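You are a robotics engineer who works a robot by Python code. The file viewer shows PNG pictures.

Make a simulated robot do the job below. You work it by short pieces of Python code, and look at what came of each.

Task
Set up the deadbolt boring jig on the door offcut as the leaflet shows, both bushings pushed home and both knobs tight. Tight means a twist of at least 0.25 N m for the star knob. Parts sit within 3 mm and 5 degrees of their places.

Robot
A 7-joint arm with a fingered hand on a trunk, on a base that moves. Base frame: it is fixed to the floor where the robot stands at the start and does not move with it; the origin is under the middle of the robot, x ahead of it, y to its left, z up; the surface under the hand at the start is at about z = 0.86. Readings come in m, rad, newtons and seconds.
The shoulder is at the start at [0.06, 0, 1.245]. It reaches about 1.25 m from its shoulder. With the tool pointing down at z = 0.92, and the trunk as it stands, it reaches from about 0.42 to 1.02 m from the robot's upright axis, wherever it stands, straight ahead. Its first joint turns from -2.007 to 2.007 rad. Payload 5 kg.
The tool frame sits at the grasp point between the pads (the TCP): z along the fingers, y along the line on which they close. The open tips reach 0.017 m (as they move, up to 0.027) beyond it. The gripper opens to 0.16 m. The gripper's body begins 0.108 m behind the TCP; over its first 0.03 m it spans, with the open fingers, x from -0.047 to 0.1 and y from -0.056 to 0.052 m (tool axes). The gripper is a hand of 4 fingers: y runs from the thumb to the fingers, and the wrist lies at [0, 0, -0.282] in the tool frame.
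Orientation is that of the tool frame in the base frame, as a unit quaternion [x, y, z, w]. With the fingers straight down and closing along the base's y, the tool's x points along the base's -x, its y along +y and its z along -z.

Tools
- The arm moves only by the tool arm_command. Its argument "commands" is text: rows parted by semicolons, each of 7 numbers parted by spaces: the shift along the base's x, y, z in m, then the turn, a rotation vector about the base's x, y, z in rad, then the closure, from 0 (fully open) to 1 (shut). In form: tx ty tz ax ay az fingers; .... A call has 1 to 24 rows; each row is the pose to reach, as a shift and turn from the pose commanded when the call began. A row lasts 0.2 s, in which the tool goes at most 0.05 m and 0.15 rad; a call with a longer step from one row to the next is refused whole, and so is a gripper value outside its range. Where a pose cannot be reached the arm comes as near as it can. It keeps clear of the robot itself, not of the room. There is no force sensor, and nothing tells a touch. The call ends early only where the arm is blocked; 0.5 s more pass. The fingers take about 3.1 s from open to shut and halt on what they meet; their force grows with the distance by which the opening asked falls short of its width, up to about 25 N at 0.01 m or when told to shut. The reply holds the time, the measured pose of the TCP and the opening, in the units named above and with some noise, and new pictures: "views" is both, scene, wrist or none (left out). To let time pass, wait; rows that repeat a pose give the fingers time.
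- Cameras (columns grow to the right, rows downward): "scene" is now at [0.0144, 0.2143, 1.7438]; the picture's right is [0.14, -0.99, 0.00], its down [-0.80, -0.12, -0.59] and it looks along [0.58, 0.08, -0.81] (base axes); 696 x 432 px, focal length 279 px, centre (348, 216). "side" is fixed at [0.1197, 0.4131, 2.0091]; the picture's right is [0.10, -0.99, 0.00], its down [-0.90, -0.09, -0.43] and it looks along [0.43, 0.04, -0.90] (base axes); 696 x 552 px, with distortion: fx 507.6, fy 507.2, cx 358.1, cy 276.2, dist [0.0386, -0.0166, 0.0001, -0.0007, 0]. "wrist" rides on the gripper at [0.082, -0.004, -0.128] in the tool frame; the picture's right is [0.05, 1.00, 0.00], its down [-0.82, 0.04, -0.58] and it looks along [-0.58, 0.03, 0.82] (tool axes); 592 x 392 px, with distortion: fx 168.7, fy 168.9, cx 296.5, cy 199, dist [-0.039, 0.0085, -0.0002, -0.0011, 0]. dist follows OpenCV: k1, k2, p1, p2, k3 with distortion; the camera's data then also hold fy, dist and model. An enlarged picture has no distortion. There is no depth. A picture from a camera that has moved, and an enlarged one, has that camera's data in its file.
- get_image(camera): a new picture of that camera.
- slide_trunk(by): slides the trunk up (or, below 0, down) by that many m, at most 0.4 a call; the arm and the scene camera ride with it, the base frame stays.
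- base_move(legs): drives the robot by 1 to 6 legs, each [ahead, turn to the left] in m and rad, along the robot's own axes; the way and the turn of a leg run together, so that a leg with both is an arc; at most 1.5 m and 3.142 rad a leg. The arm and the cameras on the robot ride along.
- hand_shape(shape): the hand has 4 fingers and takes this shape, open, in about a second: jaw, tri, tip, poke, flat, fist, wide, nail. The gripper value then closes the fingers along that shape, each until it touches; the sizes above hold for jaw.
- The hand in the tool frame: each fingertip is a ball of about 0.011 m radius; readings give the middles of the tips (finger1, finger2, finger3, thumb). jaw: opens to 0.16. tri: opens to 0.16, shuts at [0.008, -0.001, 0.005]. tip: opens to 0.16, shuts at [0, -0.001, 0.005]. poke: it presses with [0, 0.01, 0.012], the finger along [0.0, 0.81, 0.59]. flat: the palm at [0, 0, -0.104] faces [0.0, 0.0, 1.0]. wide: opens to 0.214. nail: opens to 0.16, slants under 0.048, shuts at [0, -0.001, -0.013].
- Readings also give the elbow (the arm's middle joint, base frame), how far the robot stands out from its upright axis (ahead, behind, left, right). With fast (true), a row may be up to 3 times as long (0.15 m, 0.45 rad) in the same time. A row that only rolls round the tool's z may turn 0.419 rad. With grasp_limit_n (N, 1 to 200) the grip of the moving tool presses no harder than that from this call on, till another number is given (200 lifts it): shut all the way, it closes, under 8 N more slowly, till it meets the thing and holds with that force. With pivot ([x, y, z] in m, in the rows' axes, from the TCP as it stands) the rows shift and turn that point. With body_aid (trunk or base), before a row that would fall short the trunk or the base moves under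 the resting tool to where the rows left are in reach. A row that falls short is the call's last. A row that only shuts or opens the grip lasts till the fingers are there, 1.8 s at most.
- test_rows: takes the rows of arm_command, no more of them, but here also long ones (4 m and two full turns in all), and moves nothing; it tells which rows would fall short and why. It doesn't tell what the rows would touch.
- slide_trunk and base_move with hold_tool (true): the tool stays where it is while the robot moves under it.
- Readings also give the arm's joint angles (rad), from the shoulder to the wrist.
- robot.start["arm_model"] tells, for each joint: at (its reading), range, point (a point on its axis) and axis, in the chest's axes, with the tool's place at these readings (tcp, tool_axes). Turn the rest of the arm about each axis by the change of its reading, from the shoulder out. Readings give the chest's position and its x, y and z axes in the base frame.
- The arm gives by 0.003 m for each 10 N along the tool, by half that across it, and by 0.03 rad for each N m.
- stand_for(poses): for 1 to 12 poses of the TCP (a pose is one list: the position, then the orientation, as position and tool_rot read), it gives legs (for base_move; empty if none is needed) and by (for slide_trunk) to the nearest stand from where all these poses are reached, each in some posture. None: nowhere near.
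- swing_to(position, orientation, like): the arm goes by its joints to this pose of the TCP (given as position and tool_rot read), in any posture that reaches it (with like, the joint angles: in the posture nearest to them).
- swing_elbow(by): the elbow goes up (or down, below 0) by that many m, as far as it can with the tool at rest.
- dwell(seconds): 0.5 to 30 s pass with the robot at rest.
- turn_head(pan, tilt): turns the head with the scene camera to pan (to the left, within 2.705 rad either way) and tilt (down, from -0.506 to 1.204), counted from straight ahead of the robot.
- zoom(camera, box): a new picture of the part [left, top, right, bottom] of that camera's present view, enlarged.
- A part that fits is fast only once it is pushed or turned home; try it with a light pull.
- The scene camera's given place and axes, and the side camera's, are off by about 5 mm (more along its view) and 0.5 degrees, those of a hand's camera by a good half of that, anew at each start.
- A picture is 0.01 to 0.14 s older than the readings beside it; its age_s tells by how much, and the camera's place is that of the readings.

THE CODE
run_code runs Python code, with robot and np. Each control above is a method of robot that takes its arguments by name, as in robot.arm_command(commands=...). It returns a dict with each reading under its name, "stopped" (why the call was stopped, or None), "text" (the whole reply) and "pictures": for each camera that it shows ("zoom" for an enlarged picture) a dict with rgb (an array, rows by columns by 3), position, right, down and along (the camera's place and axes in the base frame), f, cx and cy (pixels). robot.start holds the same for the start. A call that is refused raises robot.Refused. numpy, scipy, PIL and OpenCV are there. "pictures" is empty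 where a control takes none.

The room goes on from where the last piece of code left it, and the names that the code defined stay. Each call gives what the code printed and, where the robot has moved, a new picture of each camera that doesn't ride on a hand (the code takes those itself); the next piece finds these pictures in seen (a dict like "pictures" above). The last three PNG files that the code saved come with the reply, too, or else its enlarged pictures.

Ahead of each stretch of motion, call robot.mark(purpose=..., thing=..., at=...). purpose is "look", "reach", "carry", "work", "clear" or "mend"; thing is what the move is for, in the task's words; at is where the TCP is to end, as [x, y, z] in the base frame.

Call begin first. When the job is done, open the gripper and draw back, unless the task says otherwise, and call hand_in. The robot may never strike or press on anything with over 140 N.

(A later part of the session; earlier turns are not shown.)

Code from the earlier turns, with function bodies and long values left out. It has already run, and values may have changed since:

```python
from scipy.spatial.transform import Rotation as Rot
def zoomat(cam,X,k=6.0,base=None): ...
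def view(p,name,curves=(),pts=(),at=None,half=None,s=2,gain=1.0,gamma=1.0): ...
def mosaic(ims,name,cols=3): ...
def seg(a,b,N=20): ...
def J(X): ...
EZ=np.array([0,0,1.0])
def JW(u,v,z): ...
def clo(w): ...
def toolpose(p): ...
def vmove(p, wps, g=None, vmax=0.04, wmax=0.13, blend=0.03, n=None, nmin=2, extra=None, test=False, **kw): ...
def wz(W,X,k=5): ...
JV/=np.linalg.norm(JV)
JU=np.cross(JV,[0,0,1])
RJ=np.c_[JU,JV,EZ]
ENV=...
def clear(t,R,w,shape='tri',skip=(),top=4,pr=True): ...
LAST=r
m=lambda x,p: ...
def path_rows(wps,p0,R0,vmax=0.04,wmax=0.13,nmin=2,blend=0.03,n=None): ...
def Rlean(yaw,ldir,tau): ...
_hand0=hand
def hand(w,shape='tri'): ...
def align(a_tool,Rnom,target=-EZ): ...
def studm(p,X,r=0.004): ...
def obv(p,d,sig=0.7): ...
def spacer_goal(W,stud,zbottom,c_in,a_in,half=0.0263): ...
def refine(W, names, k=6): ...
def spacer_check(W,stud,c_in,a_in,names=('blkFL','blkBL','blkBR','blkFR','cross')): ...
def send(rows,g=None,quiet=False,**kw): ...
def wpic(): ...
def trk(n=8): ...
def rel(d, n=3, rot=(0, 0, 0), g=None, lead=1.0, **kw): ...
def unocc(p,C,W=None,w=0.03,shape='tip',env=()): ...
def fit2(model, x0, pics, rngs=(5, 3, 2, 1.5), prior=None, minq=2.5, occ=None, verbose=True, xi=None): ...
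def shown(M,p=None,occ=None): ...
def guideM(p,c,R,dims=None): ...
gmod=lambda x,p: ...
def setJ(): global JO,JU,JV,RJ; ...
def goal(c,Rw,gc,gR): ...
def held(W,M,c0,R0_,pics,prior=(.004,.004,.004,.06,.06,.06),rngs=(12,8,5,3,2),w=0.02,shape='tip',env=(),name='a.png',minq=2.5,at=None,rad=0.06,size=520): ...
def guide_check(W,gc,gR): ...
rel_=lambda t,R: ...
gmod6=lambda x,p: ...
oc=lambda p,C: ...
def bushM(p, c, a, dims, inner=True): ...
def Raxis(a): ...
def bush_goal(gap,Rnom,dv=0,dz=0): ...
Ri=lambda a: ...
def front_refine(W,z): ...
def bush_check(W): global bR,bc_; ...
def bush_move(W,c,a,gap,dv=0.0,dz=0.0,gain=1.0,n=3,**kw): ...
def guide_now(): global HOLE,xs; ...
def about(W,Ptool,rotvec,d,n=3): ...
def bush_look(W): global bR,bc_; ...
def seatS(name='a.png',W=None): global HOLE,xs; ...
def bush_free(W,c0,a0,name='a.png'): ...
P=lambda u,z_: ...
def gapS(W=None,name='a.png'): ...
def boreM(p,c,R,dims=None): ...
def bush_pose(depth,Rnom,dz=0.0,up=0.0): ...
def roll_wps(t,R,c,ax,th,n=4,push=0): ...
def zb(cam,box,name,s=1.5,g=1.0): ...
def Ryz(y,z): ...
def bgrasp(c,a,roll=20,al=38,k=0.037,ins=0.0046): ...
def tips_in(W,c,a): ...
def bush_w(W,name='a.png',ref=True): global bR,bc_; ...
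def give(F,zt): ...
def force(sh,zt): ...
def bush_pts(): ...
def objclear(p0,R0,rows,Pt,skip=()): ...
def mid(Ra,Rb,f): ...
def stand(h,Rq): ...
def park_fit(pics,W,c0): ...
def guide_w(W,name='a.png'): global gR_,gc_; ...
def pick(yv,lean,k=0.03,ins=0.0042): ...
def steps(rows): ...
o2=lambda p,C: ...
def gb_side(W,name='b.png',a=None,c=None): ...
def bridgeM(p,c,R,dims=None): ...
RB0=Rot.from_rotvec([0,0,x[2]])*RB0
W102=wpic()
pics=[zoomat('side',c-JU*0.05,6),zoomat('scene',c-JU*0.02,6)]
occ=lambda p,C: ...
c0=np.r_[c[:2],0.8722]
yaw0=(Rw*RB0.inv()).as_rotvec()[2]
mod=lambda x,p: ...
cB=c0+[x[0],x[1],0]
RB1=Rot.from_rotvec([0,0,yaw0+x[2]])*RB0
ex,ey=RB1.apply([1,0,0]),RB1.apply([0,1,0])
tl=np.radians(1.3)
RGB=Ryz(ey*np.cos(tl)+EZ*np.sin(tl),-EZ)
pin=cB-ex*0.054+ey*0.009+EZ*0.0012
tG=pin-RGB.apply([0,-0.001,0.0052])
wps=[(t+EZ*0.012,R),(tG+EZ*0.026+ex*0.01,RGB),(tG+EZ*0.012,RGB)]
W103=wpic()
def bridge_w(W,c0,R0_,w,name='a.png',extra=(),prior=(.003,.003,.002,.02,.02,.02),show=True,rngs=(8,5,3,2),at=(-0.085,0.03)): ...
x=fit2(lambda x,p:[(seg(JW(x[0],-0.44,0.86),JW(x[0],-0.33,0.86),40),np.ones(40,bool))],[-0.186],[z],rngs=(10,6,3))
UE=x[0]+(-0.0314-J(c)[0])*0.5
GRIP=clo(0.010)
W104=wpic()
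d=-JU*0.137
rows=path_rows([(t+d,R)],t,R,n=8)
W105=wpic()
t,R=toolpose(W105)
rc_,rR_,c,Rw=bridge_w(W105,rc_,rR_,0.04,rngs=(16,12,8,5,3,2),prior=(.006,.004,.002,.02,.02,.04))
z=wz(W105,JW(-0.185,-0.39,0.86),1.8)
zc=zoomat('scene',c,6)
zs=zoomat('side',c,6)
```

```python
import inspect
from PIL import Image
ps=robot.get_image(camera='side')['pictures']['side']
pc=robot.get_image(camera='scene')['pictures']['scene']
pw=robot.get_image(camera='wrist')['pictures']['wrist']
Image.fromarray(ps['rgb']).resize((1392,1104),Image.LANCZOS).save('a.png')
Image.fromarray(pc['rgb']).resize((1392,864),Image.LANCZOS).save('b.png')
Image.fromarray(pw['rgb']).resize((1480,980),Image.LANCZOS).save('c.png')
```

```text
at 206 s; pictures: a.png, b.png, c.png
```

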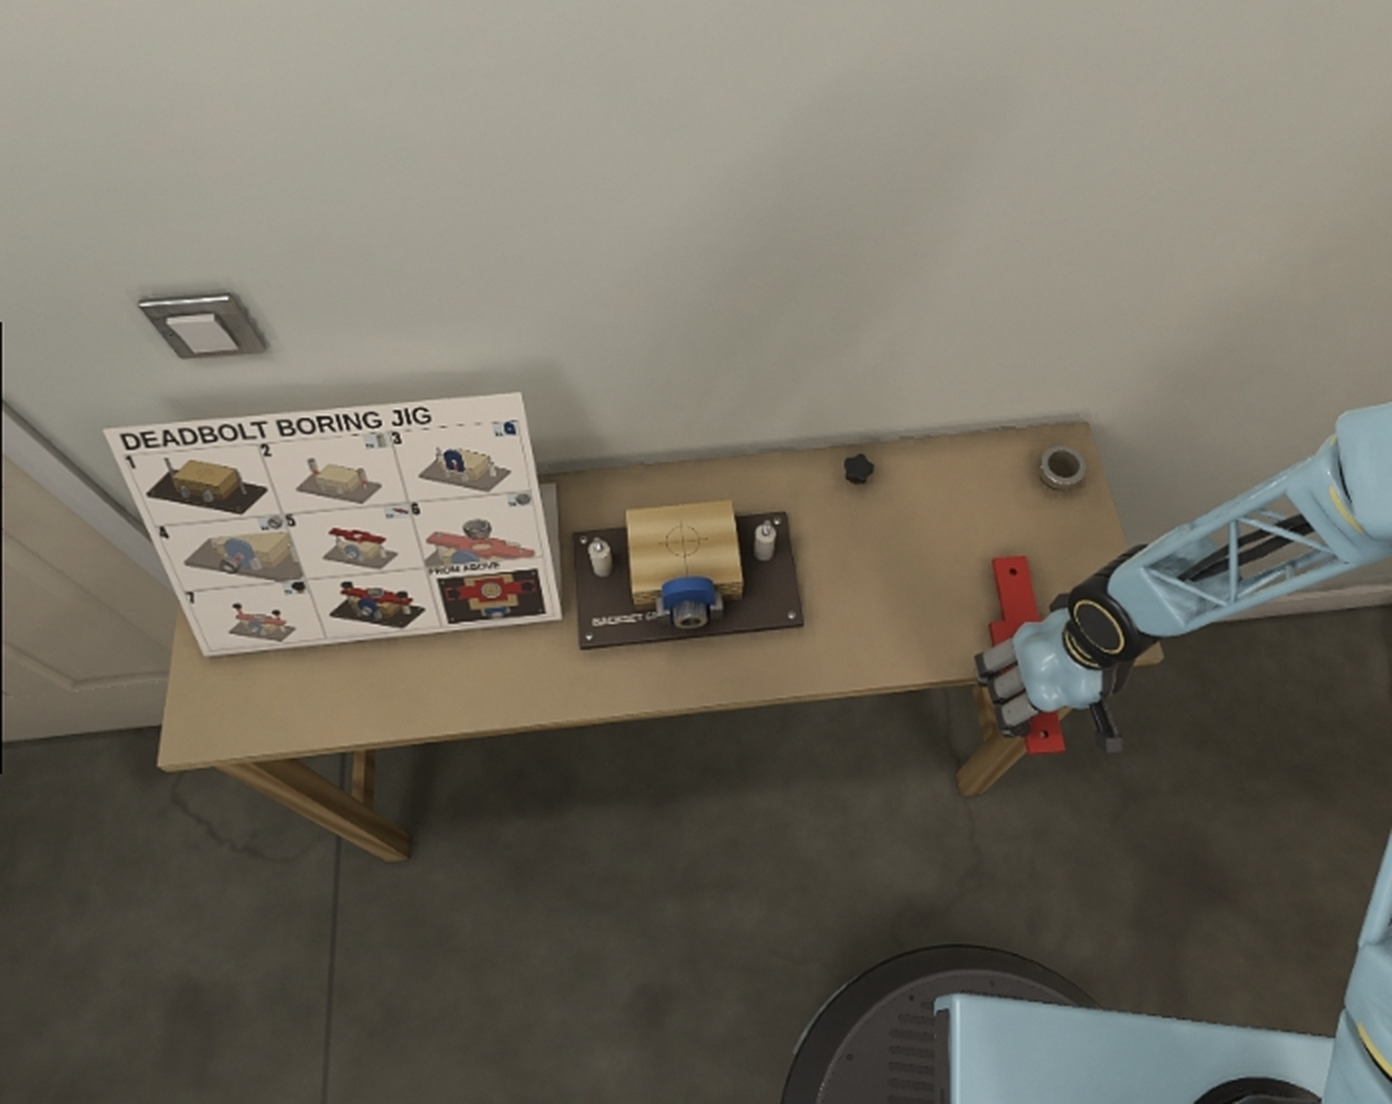

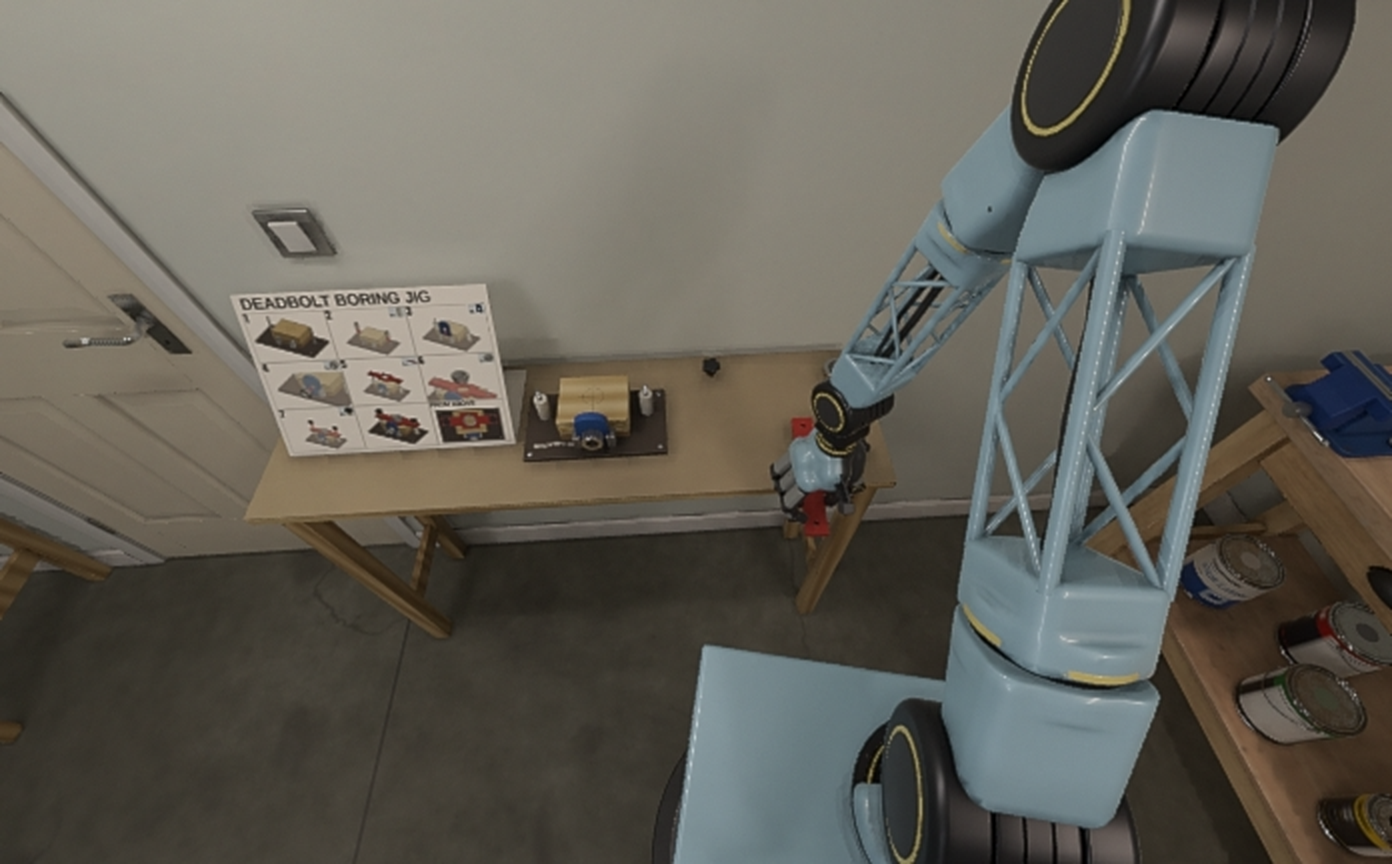

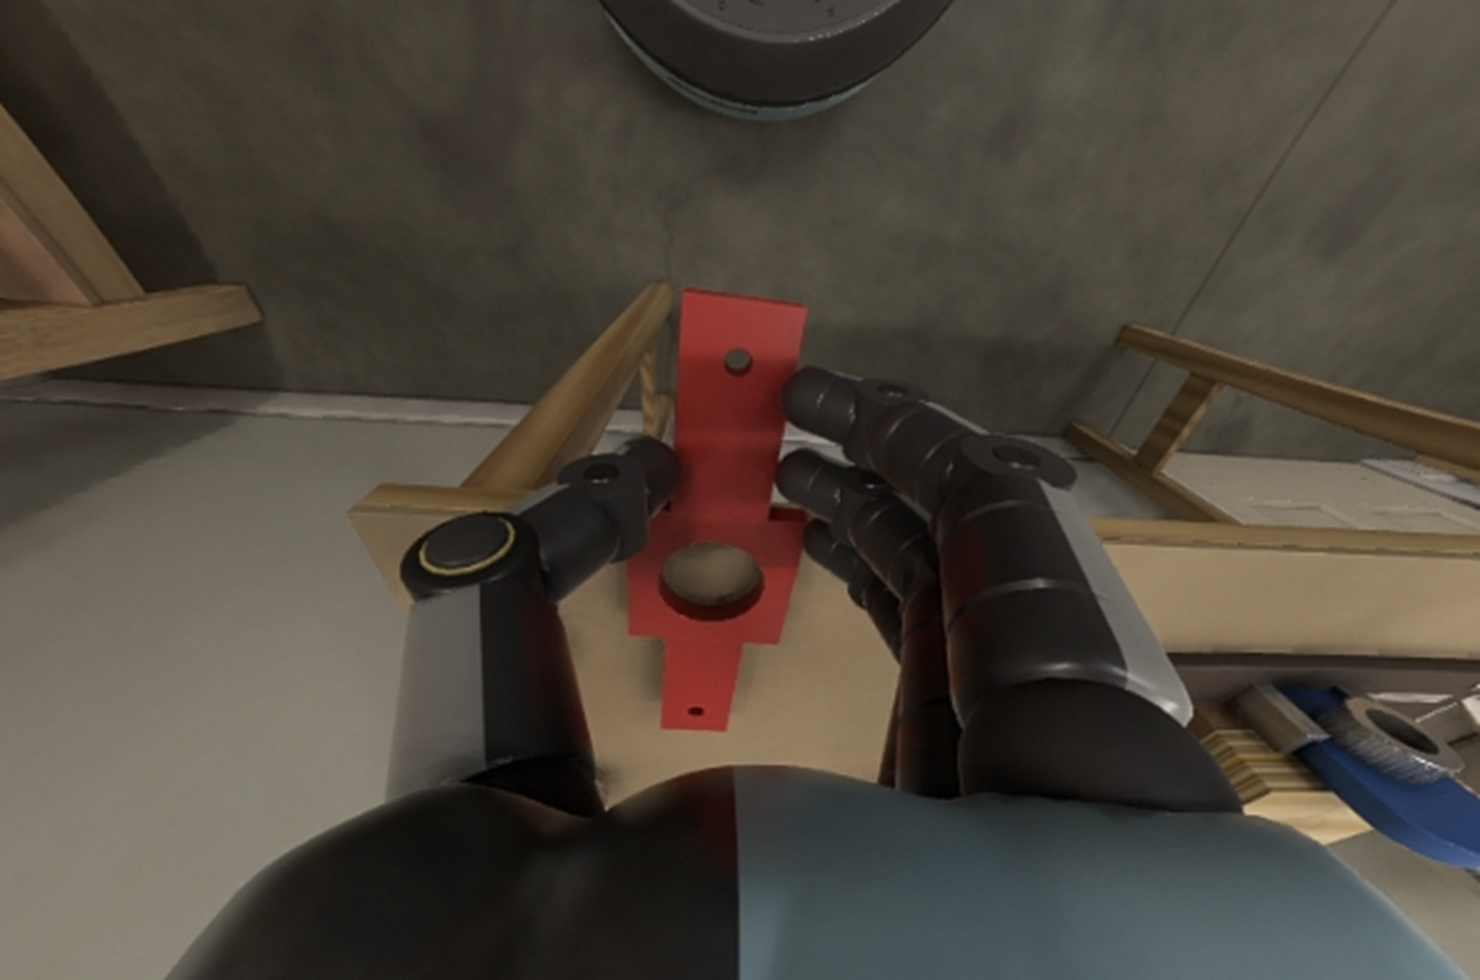

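```python
robot.mark(purpose='mend',thing='bridge',at=[0.509,0.083,0.873])
r=send([np.zeros(6)],clo(0.070))
print(r['fingertips'],r['opening'])
W106=wpic(); t,R=toolpose(W106)
c0=JW(-0.163,-0.393,0.872); Rw0=Rot.from_rotvec(EZ*(np.arctan2(JU[1],JU[0])+np.radians(-2.8)))
print('old',J(c),Rw.as_euler('xyz',degrees=True), Rw0.as_euler('xyz',degrees=True))
rc_,rR_,c,Rw=bridge_w(W106,R.inv().apply(c0-t),R.inv()*Rw0,0.07,prior=(.004,.004,.001,.005,.005,.03))
print(J(c),Rw.as_euler('xyz',degrees=True), 'tool',J(t),R.as_euler('xyz',degrees=True))
tips=t+R.apply(np.array(r['fingertips'])); print(np.round(Rw.inv().apply(tips-c),4)); print([np.round(J(x),4) for x in tips])
```

```text
{'t': 207.5, 'stopped': None, 'position': [0.51, 0.0856, 0.8819], 'tool_rot': [-0.119, 0.993, 0.012, -0.002], 'opening': 0.0716, 'joint angles': [0.003, 0.679, 0.197, 2.314, -0.564, 0.188, -1.1]}
tips [[0.0304, 0.0455, 0.0053], [0.0003, 0.046, 0.0062], [-0.0299, 0.0483, 0.0061], [0.0003, -0.0494, 0.0038]] chest [-0.0009, -0.0002, 1.2452]
[[0.0304, 0.0455, 0.0053], [0.0003, 0.046, 0.0062], [-0.0299, 0.0483, 0.0061], [0.0003, -0.0494, 0.0038]] 0.0716
old [-0.1632 -0.3931  0.8734] [ 0.1623 -4.0313  9.2611] [0.     0.     9.4752]
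fit [ 0.0016  0.0016  0.0003 -0.0011 -0.003  -0.0033] n [201, 249] med 0.16
[-0.1611 -0.3918  0.8723] [-0.089  -0.1584  9.2877] tool [-0.2231 -0.3811  0.8804] [ 178.6753   -0.1309 -166.2956]
[[-0.0963  0.0506  0.0042]
 [-0.0663  0.0534  0.0032]
 [-0.0364  0.058   0.0032]
 [-0.059  -0.0417  0.0032]]
[array([-0.2547, -0.3363,  0.8762]), array([-0.2246, -0.335 ,  0.8752]), array([-0.1944, -0.3319,  0.8753]), array([-0.2222, -0.4304,  0.8754])]
at 207 s; pictures: scene, side, a.png
```

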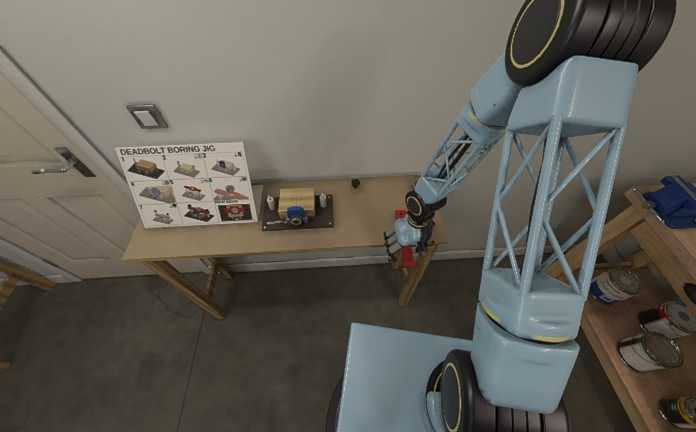

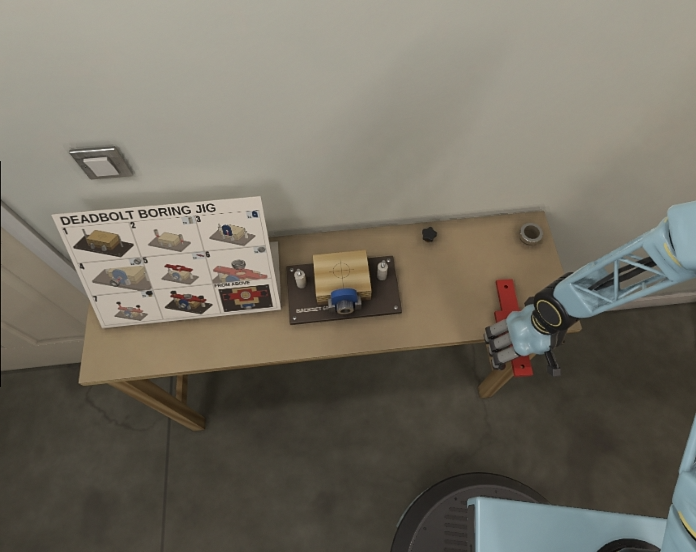

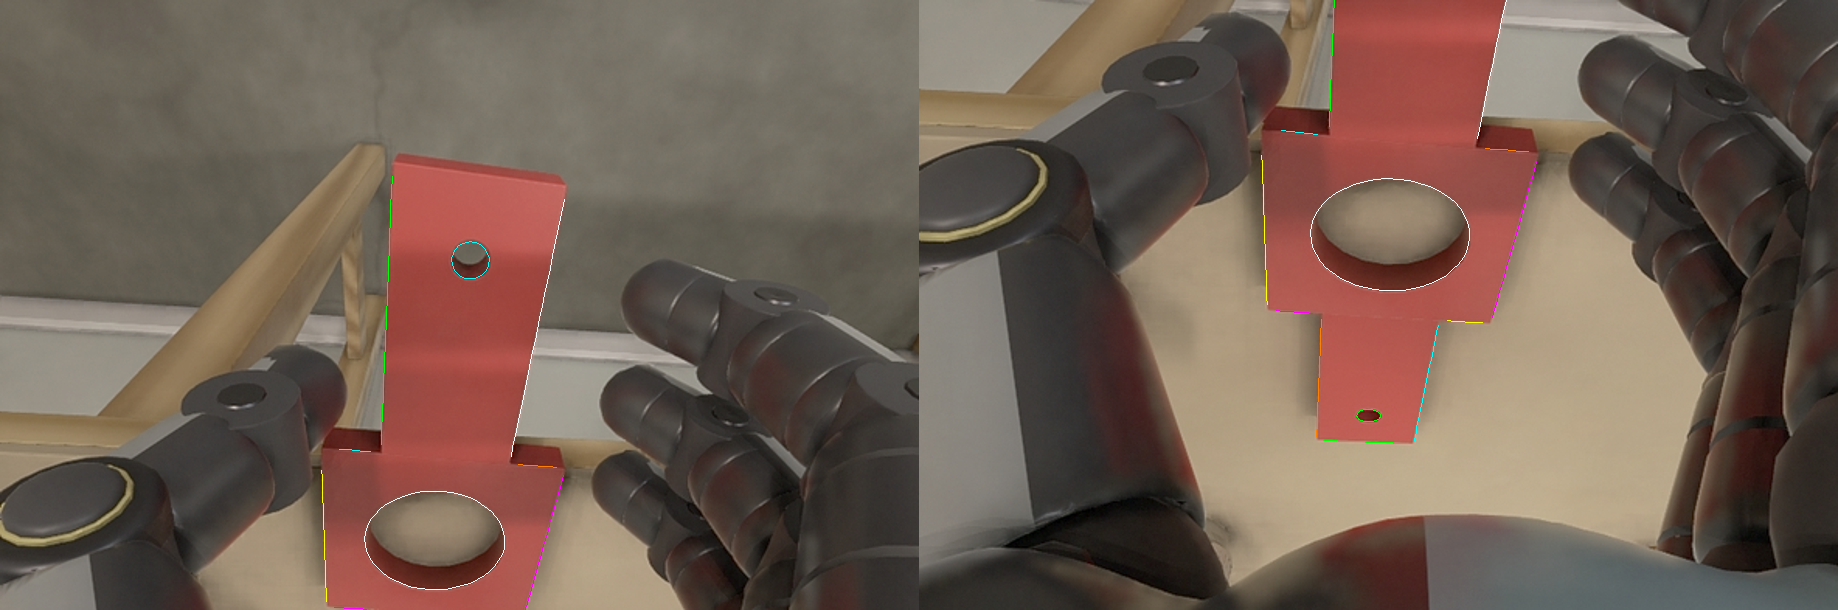

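```python
Rb=Rot.from_rotvec(EZ*Rw.as_euler('xyz')[2]); bx=Rb.apply([1,0,0]); by=Rb.apply([0,1,0]); cb=np.r_[c[:2],c[2]]
Rg=Rot.from_rotvec(bx*np.radians(1.3))*Ryz(by,-EZ)
print(Rg.as_euler('xyz',degrees=True),R.as_euler('xyz',degrees=True))
tg=cb+Rb.apply([-0.0818,0.0012,0.0])
for w_ in (0.066,0.04):
    tp=np.array([[0.0304,w_/2+0.011,0.0055],[0,w_/2+0.011,0.006],[-0.030,w_/2+0.011,0.006],[0,-w_/2-0.013,0.004]])
    print(np.round(Rb.inv().apply(tg+Rg.apply(tp)-cb),4))
robot.mark(purpose='reach',thing='bridge',at=[float(x) for x in tg])
r=vmove(W106,[(tg+EZ*0.003+bx*0.004,mid(R,Rg,0.9)),(tg,Rg)],g=[clo(0.070),clo(0.070),clo(0.064),clo(0.058)],n=4,blend=0.005)
W107=wpic(); t,R=toolpose(W107)
rc_,rR_,c,Rw=bridge_w(W107,R.inv().apply(cb-t),R.inv()*Rb,0.06,prior=(.004,.004,.001,.005,.005,.03))
print(J(c),Rw.as_euler('xyz',degrees=True), 'tool',J(t),R.as_euler('xyz',degrees=True))
tips=t+R.apply(np.array(r['fingertips'])); print(np.round(Rw.inv().apply(tips-c),4))
```

```text
[ 178.7       0.     -170.7123] [ 178.6753   -0.1309 -166.2956]
[[-0.1122  0.0453 -0.0045]
 [-0.0818  0.0453 -0.005 ]
 [-0.0518  0.0453 -0.005 ]
 [-0.0818 -0.0447 -0.005 ]]
[[-0.1122  0.0323 -0.0048]
 [-0.0818  0.0323 -0.0053]
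 [-0.0518  0.0323 -0.0053]
 [-0.0818 -0.0317 -0.0047]]
{'t': 208.8, 'stopped': None, 'position': [0.4915, 0.0771, 0.8727], 'tool_rot': [-0.082, 0.997, 0.013, 0.002], 'opening': 0.0601, 'joint angles': [-0.044, 0.681, 0.131, 2.363, -0.55, 0.113, -1.044]}
tips [[0.0301, 0.0404, 0.0061], [-0.0003, 0.0414, 0.0058], [-0.0299, 0.0406, 0.0066], [0.0002, -0.0433, 0.0039]] chest [-0.0007, -0.0003, 1.2452]
fit [-0.001  -0.0004 -0.0002 -0.0003 -0.0031 -0.0011] n [246, 245] med 0.16
[-0.1622 -0.3919  0.8722] [-0.0433 -0.1708  9.2243] tool [-0.2437 -0.3852  0.8722] [ 178.5903    0.3611 -170.5467]
[[-0.112   0.0428 -0.0049]
 [-0.0816  0.044  -0.0045]
 [-0.052   0.0433 -0.0052]
 [-0.0817 -0.0408 -0.0047]]
at 209 s; pictures: scene, side, a.png
```

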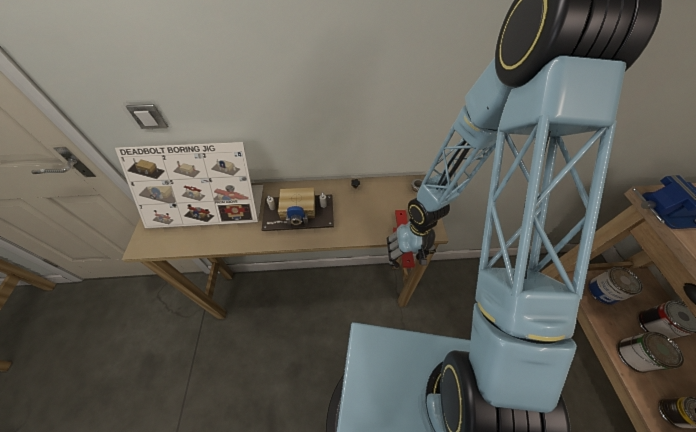

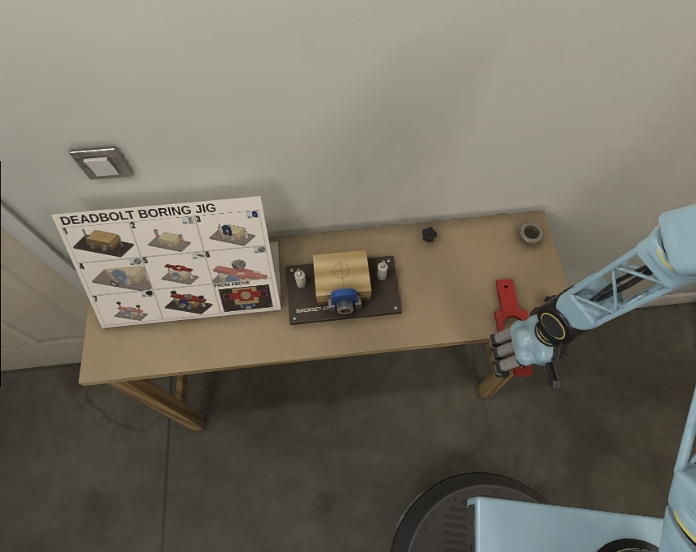

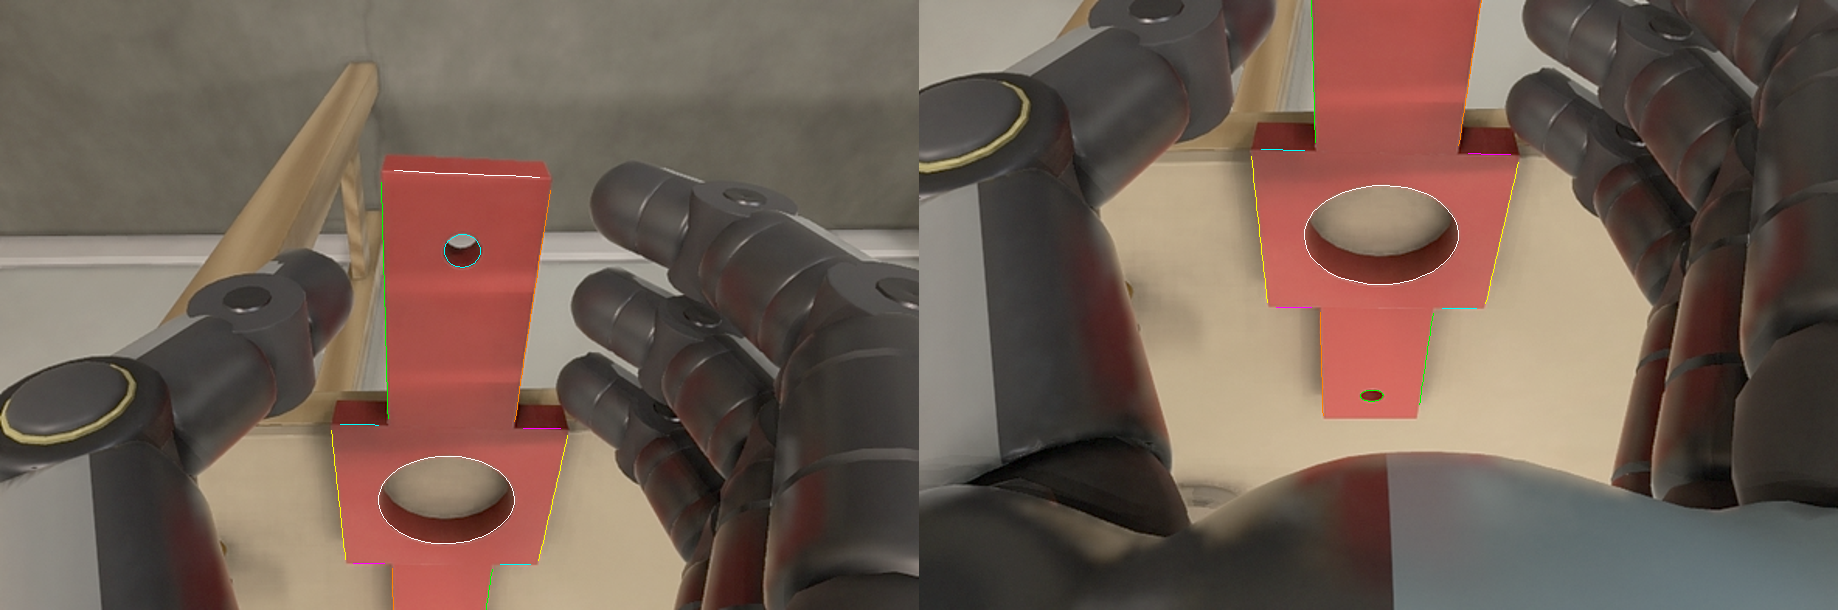

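```python
d=-by*0.001-EZ*0.001
r=send([np.r_[d,0,0,0],np.r_[d,0,0,0]],[clo(0.046),clo(0.022)],grasp_limit_n=200)
W108=wpic(); t,R=toolpose(W108)
rc_,rR_,c,Rw=bridge_w(W108,R.inv().apply(c-t),R.inv()*Rw,0.036,prior=(.004,.004,.003,.03,.03,.03))
def brep(r):
    print('bridge',np.round(J(c),4),np.round(Rw.as_euler('xyz',degrees=True),2), 'tool',np.round(J(t),4),np.round(R.as_euler('xyz',degrees=True),2))
    tips=t+R.apply(np.array(r['fingertips'])); print(np.round(Rw.inv().apply(tips-c),4)); print('in tool',np.round(rc_,4),np.round(rR_.as_euler('xyz',degrees=True),2))
brep(r)
```

```text
{'t': 210.8, 'stopped': None, 'position': [0.4916, 0.0775, 0.8726], 'tool_rot': [-0.082, 0.997, 0.012, 0.002], 'opening': 0.0365, 'joint angles': [-0.04, 0.681, 0.134, 2.361, -0.55, 0.115, -1.044]}
tips [[0.0308, 0.0289, 0.0055], [0.0005, 0.028, 0.0068], [-0.0302, 0.0278, 0.0064], [-0.0001, -0.0294, 0.0033]] chest [-0.0009, -0.0001, 1.2452]
fit [ 0.0001  0.0013  0.0011 -0.0123  0.0053 -0.0049] n [234, 237] med 0.17
bridge [-0.1618 -0.3907  0.8732] [-0.69  0.24  8.95] tool [-0.2435 -0.3847  0.8721] [ 178.56    0.28 -170.6 ]
[[-0.1128  0.03   -0.0062]
 [-0.0825  0.0294 -0.0072]
 [-0.0518  0.0295 -0.0065]
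 [-0.0815 -0.028  -0.0059]]
in tool [-0.0819 -0.0018 -0.0008] [ 177.86   -0.51 -179.53]
at 211 s; pictures: scene, side, a.png
```

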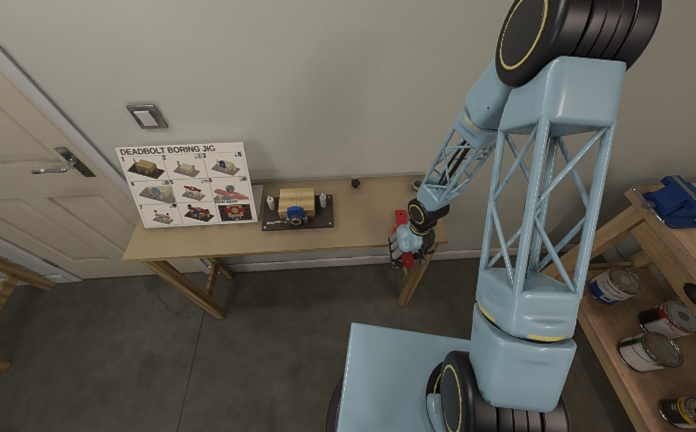

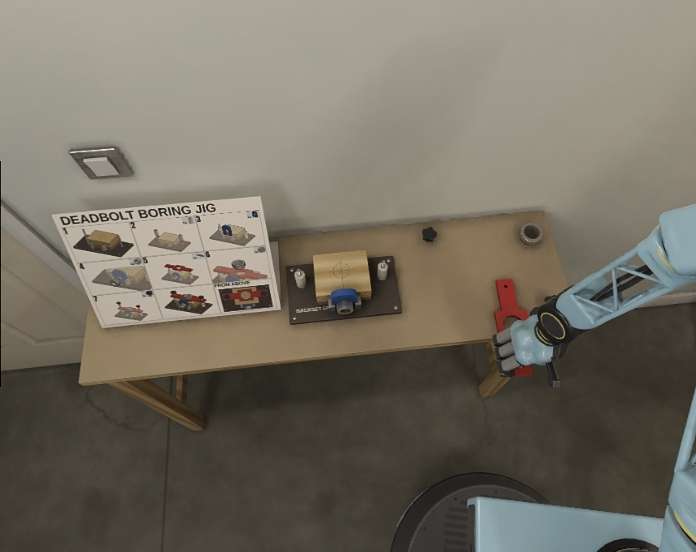

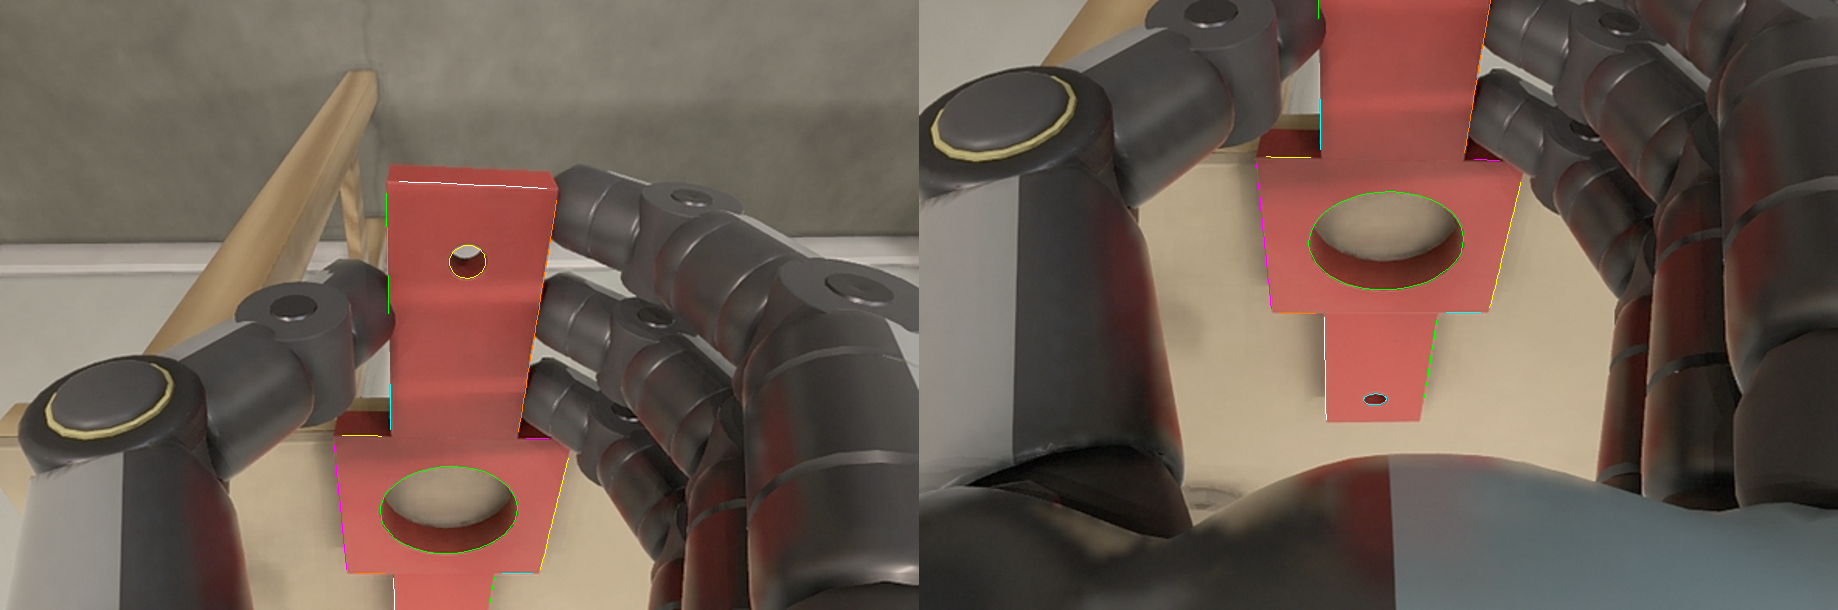

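```python
robot.mark(purpose='carry',thing='bridge',at=[float(x) for x in JW(0,0.082,0.944)])
rows=[np.r_[EZ*z_+bx*f_,0,0,0] for z_,f_ in ((0.003,0),(0.010,0.0),(0.019,0.003),(0.025,0.008))]
r=send(rows)
W109=wpic(); t,R=toolpose(W109)
rc_,rR_,c,Rw=bridge_w(W109,rc_,rR_,0.036,prior=(.004,.004,.01,.05,.15,.03),rngs=(25,16,8,5,3,2))
brep(r)
```

```text
{'t': 212.1, 'stopped': None, 'position': [0.5026, 0.0787, 0.8974], 'tool_rot': [-0.081, 0.997, 0.011, -0.002], 'opening': 0.0364, 'joint angles': [0.026, 0.635, 0.213, 2.344, -0.531, 0.202, -1.068]}
tips [[0.0308, 0.0289, 0.0055], [0.0005, 0.028, 0.0068], [-0.0302, 0.0278, 0.0064], [-0.0001, -0.0294, 0.0033]] chest [-0.0007, -0.0002, 1.2452]
fit [ 0.0001  0.0006 -0.0102 -0.0272  0.1149  0.0059] n [302, 243] med 0.16
bridge [-0.15   -0.3918  0.8875] [-1.25  7.26  9.41] tool [-0.232  -0.3867  0.897 ] [ 178.63    0.01 -170.44]
[[-0.1127  0.0302 -0.009 ]
 [-0.0824  0.0293 -0.0065]
 [-0.052   0.0291 -0.0022]
 [-0.082  -0.0282 -0.0056]]
in tool [-0.0821 -0.0015  0.0094] [ 177.37   -7.26 -179.67]
at 212 s; pictures: scene, side, a.png
```

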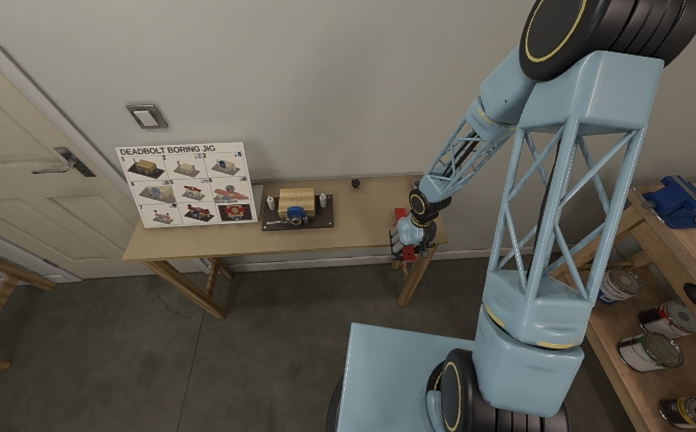

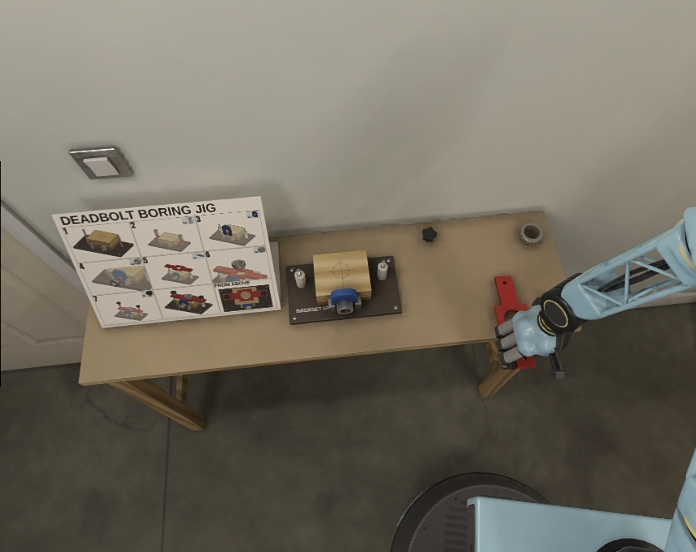

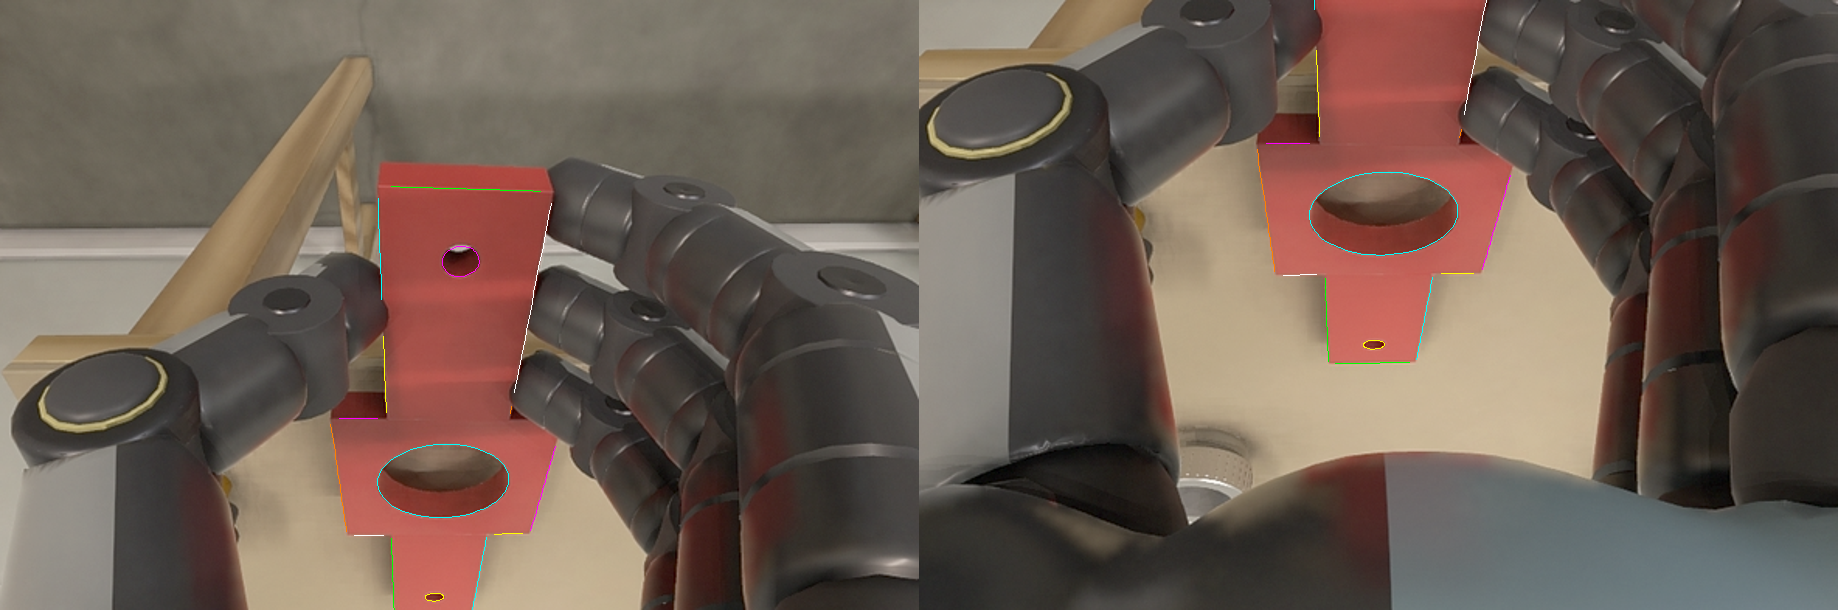

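```python
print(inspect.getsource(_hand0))
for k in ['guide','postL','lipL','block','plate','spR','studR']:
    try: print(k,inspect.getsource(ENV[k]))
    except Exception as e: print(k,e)
Ru=Ryz(JU,-EZ)
print('x tool',Ru.apply([1,0,0]),JV)
for off in (0.0,0.02,0.028,0.032,0.035):
    for w_ in (0.072,0.078,0.084):
        for dz in (0,):
            tt=JW(0.0012,off,0.925+0.013+0.005+dz)
            o=clear(tt,Rot.from_rotvec(-JV*np.radians(1.0))*Ru,w_,'jaw',skip=('bridgeA','bridgeB','block'),pr=False)
            print(off,w_,o[:3])
```

```text
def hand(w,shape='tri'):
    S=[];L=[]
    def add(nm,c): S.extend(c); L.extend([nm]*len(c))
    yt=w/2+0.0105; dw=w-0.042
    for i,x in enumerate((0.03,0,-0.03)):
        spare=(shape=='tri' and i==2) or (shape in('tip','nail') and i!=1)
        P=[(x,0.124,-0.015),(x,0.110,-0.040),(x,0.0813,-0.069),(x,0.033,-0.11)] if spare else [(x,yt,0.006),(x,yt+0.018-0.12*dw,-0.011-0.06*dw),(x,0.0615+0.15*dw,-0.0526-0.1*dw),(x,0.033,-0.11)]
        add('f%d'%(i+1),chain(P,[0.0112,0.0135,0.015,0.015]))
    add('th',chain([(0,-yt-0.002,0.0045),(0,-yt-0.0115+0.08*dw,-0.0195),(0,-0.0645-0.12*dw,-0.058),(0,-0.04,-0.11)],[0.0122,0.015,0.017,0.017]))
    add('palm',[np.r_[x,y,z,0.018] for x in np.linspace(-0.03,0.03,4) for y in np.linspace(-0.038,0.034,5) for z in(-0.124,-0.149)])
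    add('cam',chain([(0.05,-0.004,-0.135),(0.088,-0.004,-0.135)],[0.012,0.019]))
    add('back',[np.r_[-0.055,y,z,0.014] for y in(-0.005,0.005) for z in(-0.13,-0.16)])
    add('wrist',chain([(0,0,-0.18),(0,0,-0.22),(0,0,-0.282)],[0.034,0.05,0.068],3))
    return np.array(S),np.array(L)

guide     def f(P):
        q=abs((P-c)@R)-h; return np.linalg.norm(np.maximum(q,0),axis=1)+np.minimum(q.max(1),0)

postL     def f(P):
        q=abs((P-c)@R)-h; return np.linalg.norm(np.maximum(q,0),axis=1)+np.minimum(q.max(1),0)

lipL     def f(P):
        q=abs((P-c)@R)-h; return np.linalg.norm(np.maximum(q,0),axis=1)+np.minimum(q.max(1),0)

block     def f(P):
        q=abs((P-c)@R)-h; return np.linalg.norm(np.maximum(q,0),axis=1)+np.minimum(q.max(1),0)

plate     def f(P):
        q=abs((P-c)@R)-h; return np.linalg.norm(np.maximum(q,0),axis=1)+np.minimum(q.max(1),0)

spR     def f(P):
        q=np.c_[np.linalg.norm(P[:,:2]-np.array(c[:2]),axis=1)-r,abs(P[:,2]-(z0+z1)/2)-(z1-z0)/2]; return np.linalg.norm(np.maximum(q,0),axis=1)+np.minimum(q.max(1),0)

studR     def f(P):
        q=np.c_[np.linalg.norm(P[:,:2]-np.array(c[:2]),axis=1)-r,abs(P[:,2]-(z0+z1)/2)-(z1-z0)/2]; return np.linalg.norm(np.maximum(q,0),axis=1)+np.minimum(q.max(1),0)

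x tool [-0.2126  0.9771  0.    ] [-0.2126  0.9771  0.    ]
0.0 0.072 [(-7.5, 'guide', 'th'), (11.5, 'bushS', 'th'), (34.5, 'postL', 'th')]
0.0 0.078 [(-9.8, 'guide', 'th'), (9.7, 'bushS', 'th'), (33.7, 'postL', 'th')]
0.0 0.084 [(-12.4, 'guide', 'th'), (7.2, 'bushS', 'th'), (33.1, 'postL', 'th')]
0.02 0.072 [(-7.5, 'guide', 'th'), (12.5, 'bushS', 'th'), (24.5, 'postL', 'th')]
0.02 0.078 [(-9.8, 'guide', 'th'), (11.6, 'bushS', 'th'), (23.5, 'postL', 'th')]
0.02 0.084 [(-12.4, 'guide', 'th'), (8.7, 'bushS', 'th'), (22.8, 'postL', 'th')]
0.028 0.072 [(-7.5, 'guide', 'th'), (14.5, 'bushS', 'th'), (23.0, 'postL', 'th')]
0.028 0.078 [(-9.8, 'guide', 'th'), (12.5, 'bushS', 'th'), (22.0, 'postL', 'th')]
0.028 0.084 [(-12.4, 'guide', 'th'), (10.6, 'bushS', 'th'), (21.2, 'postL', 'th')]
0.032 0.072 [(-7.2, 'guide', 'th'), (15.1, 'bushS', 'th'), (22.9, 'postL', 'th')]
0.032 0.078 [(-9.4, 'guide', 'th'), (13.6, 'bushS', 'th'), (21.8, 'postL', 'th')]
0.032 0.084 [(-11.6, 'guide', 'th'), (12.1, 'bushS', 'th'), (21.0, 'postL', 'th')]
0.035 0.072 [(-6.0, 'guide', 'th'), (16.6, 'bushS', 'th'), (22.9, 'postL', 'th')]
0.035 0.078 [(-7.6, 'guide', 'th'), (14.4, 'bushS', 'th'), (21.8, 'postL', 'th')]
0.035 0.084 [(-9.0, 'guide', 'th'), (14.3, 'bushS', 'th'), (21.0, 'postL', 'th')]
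at 212 s; pictures: none, as the robot has not moved
```

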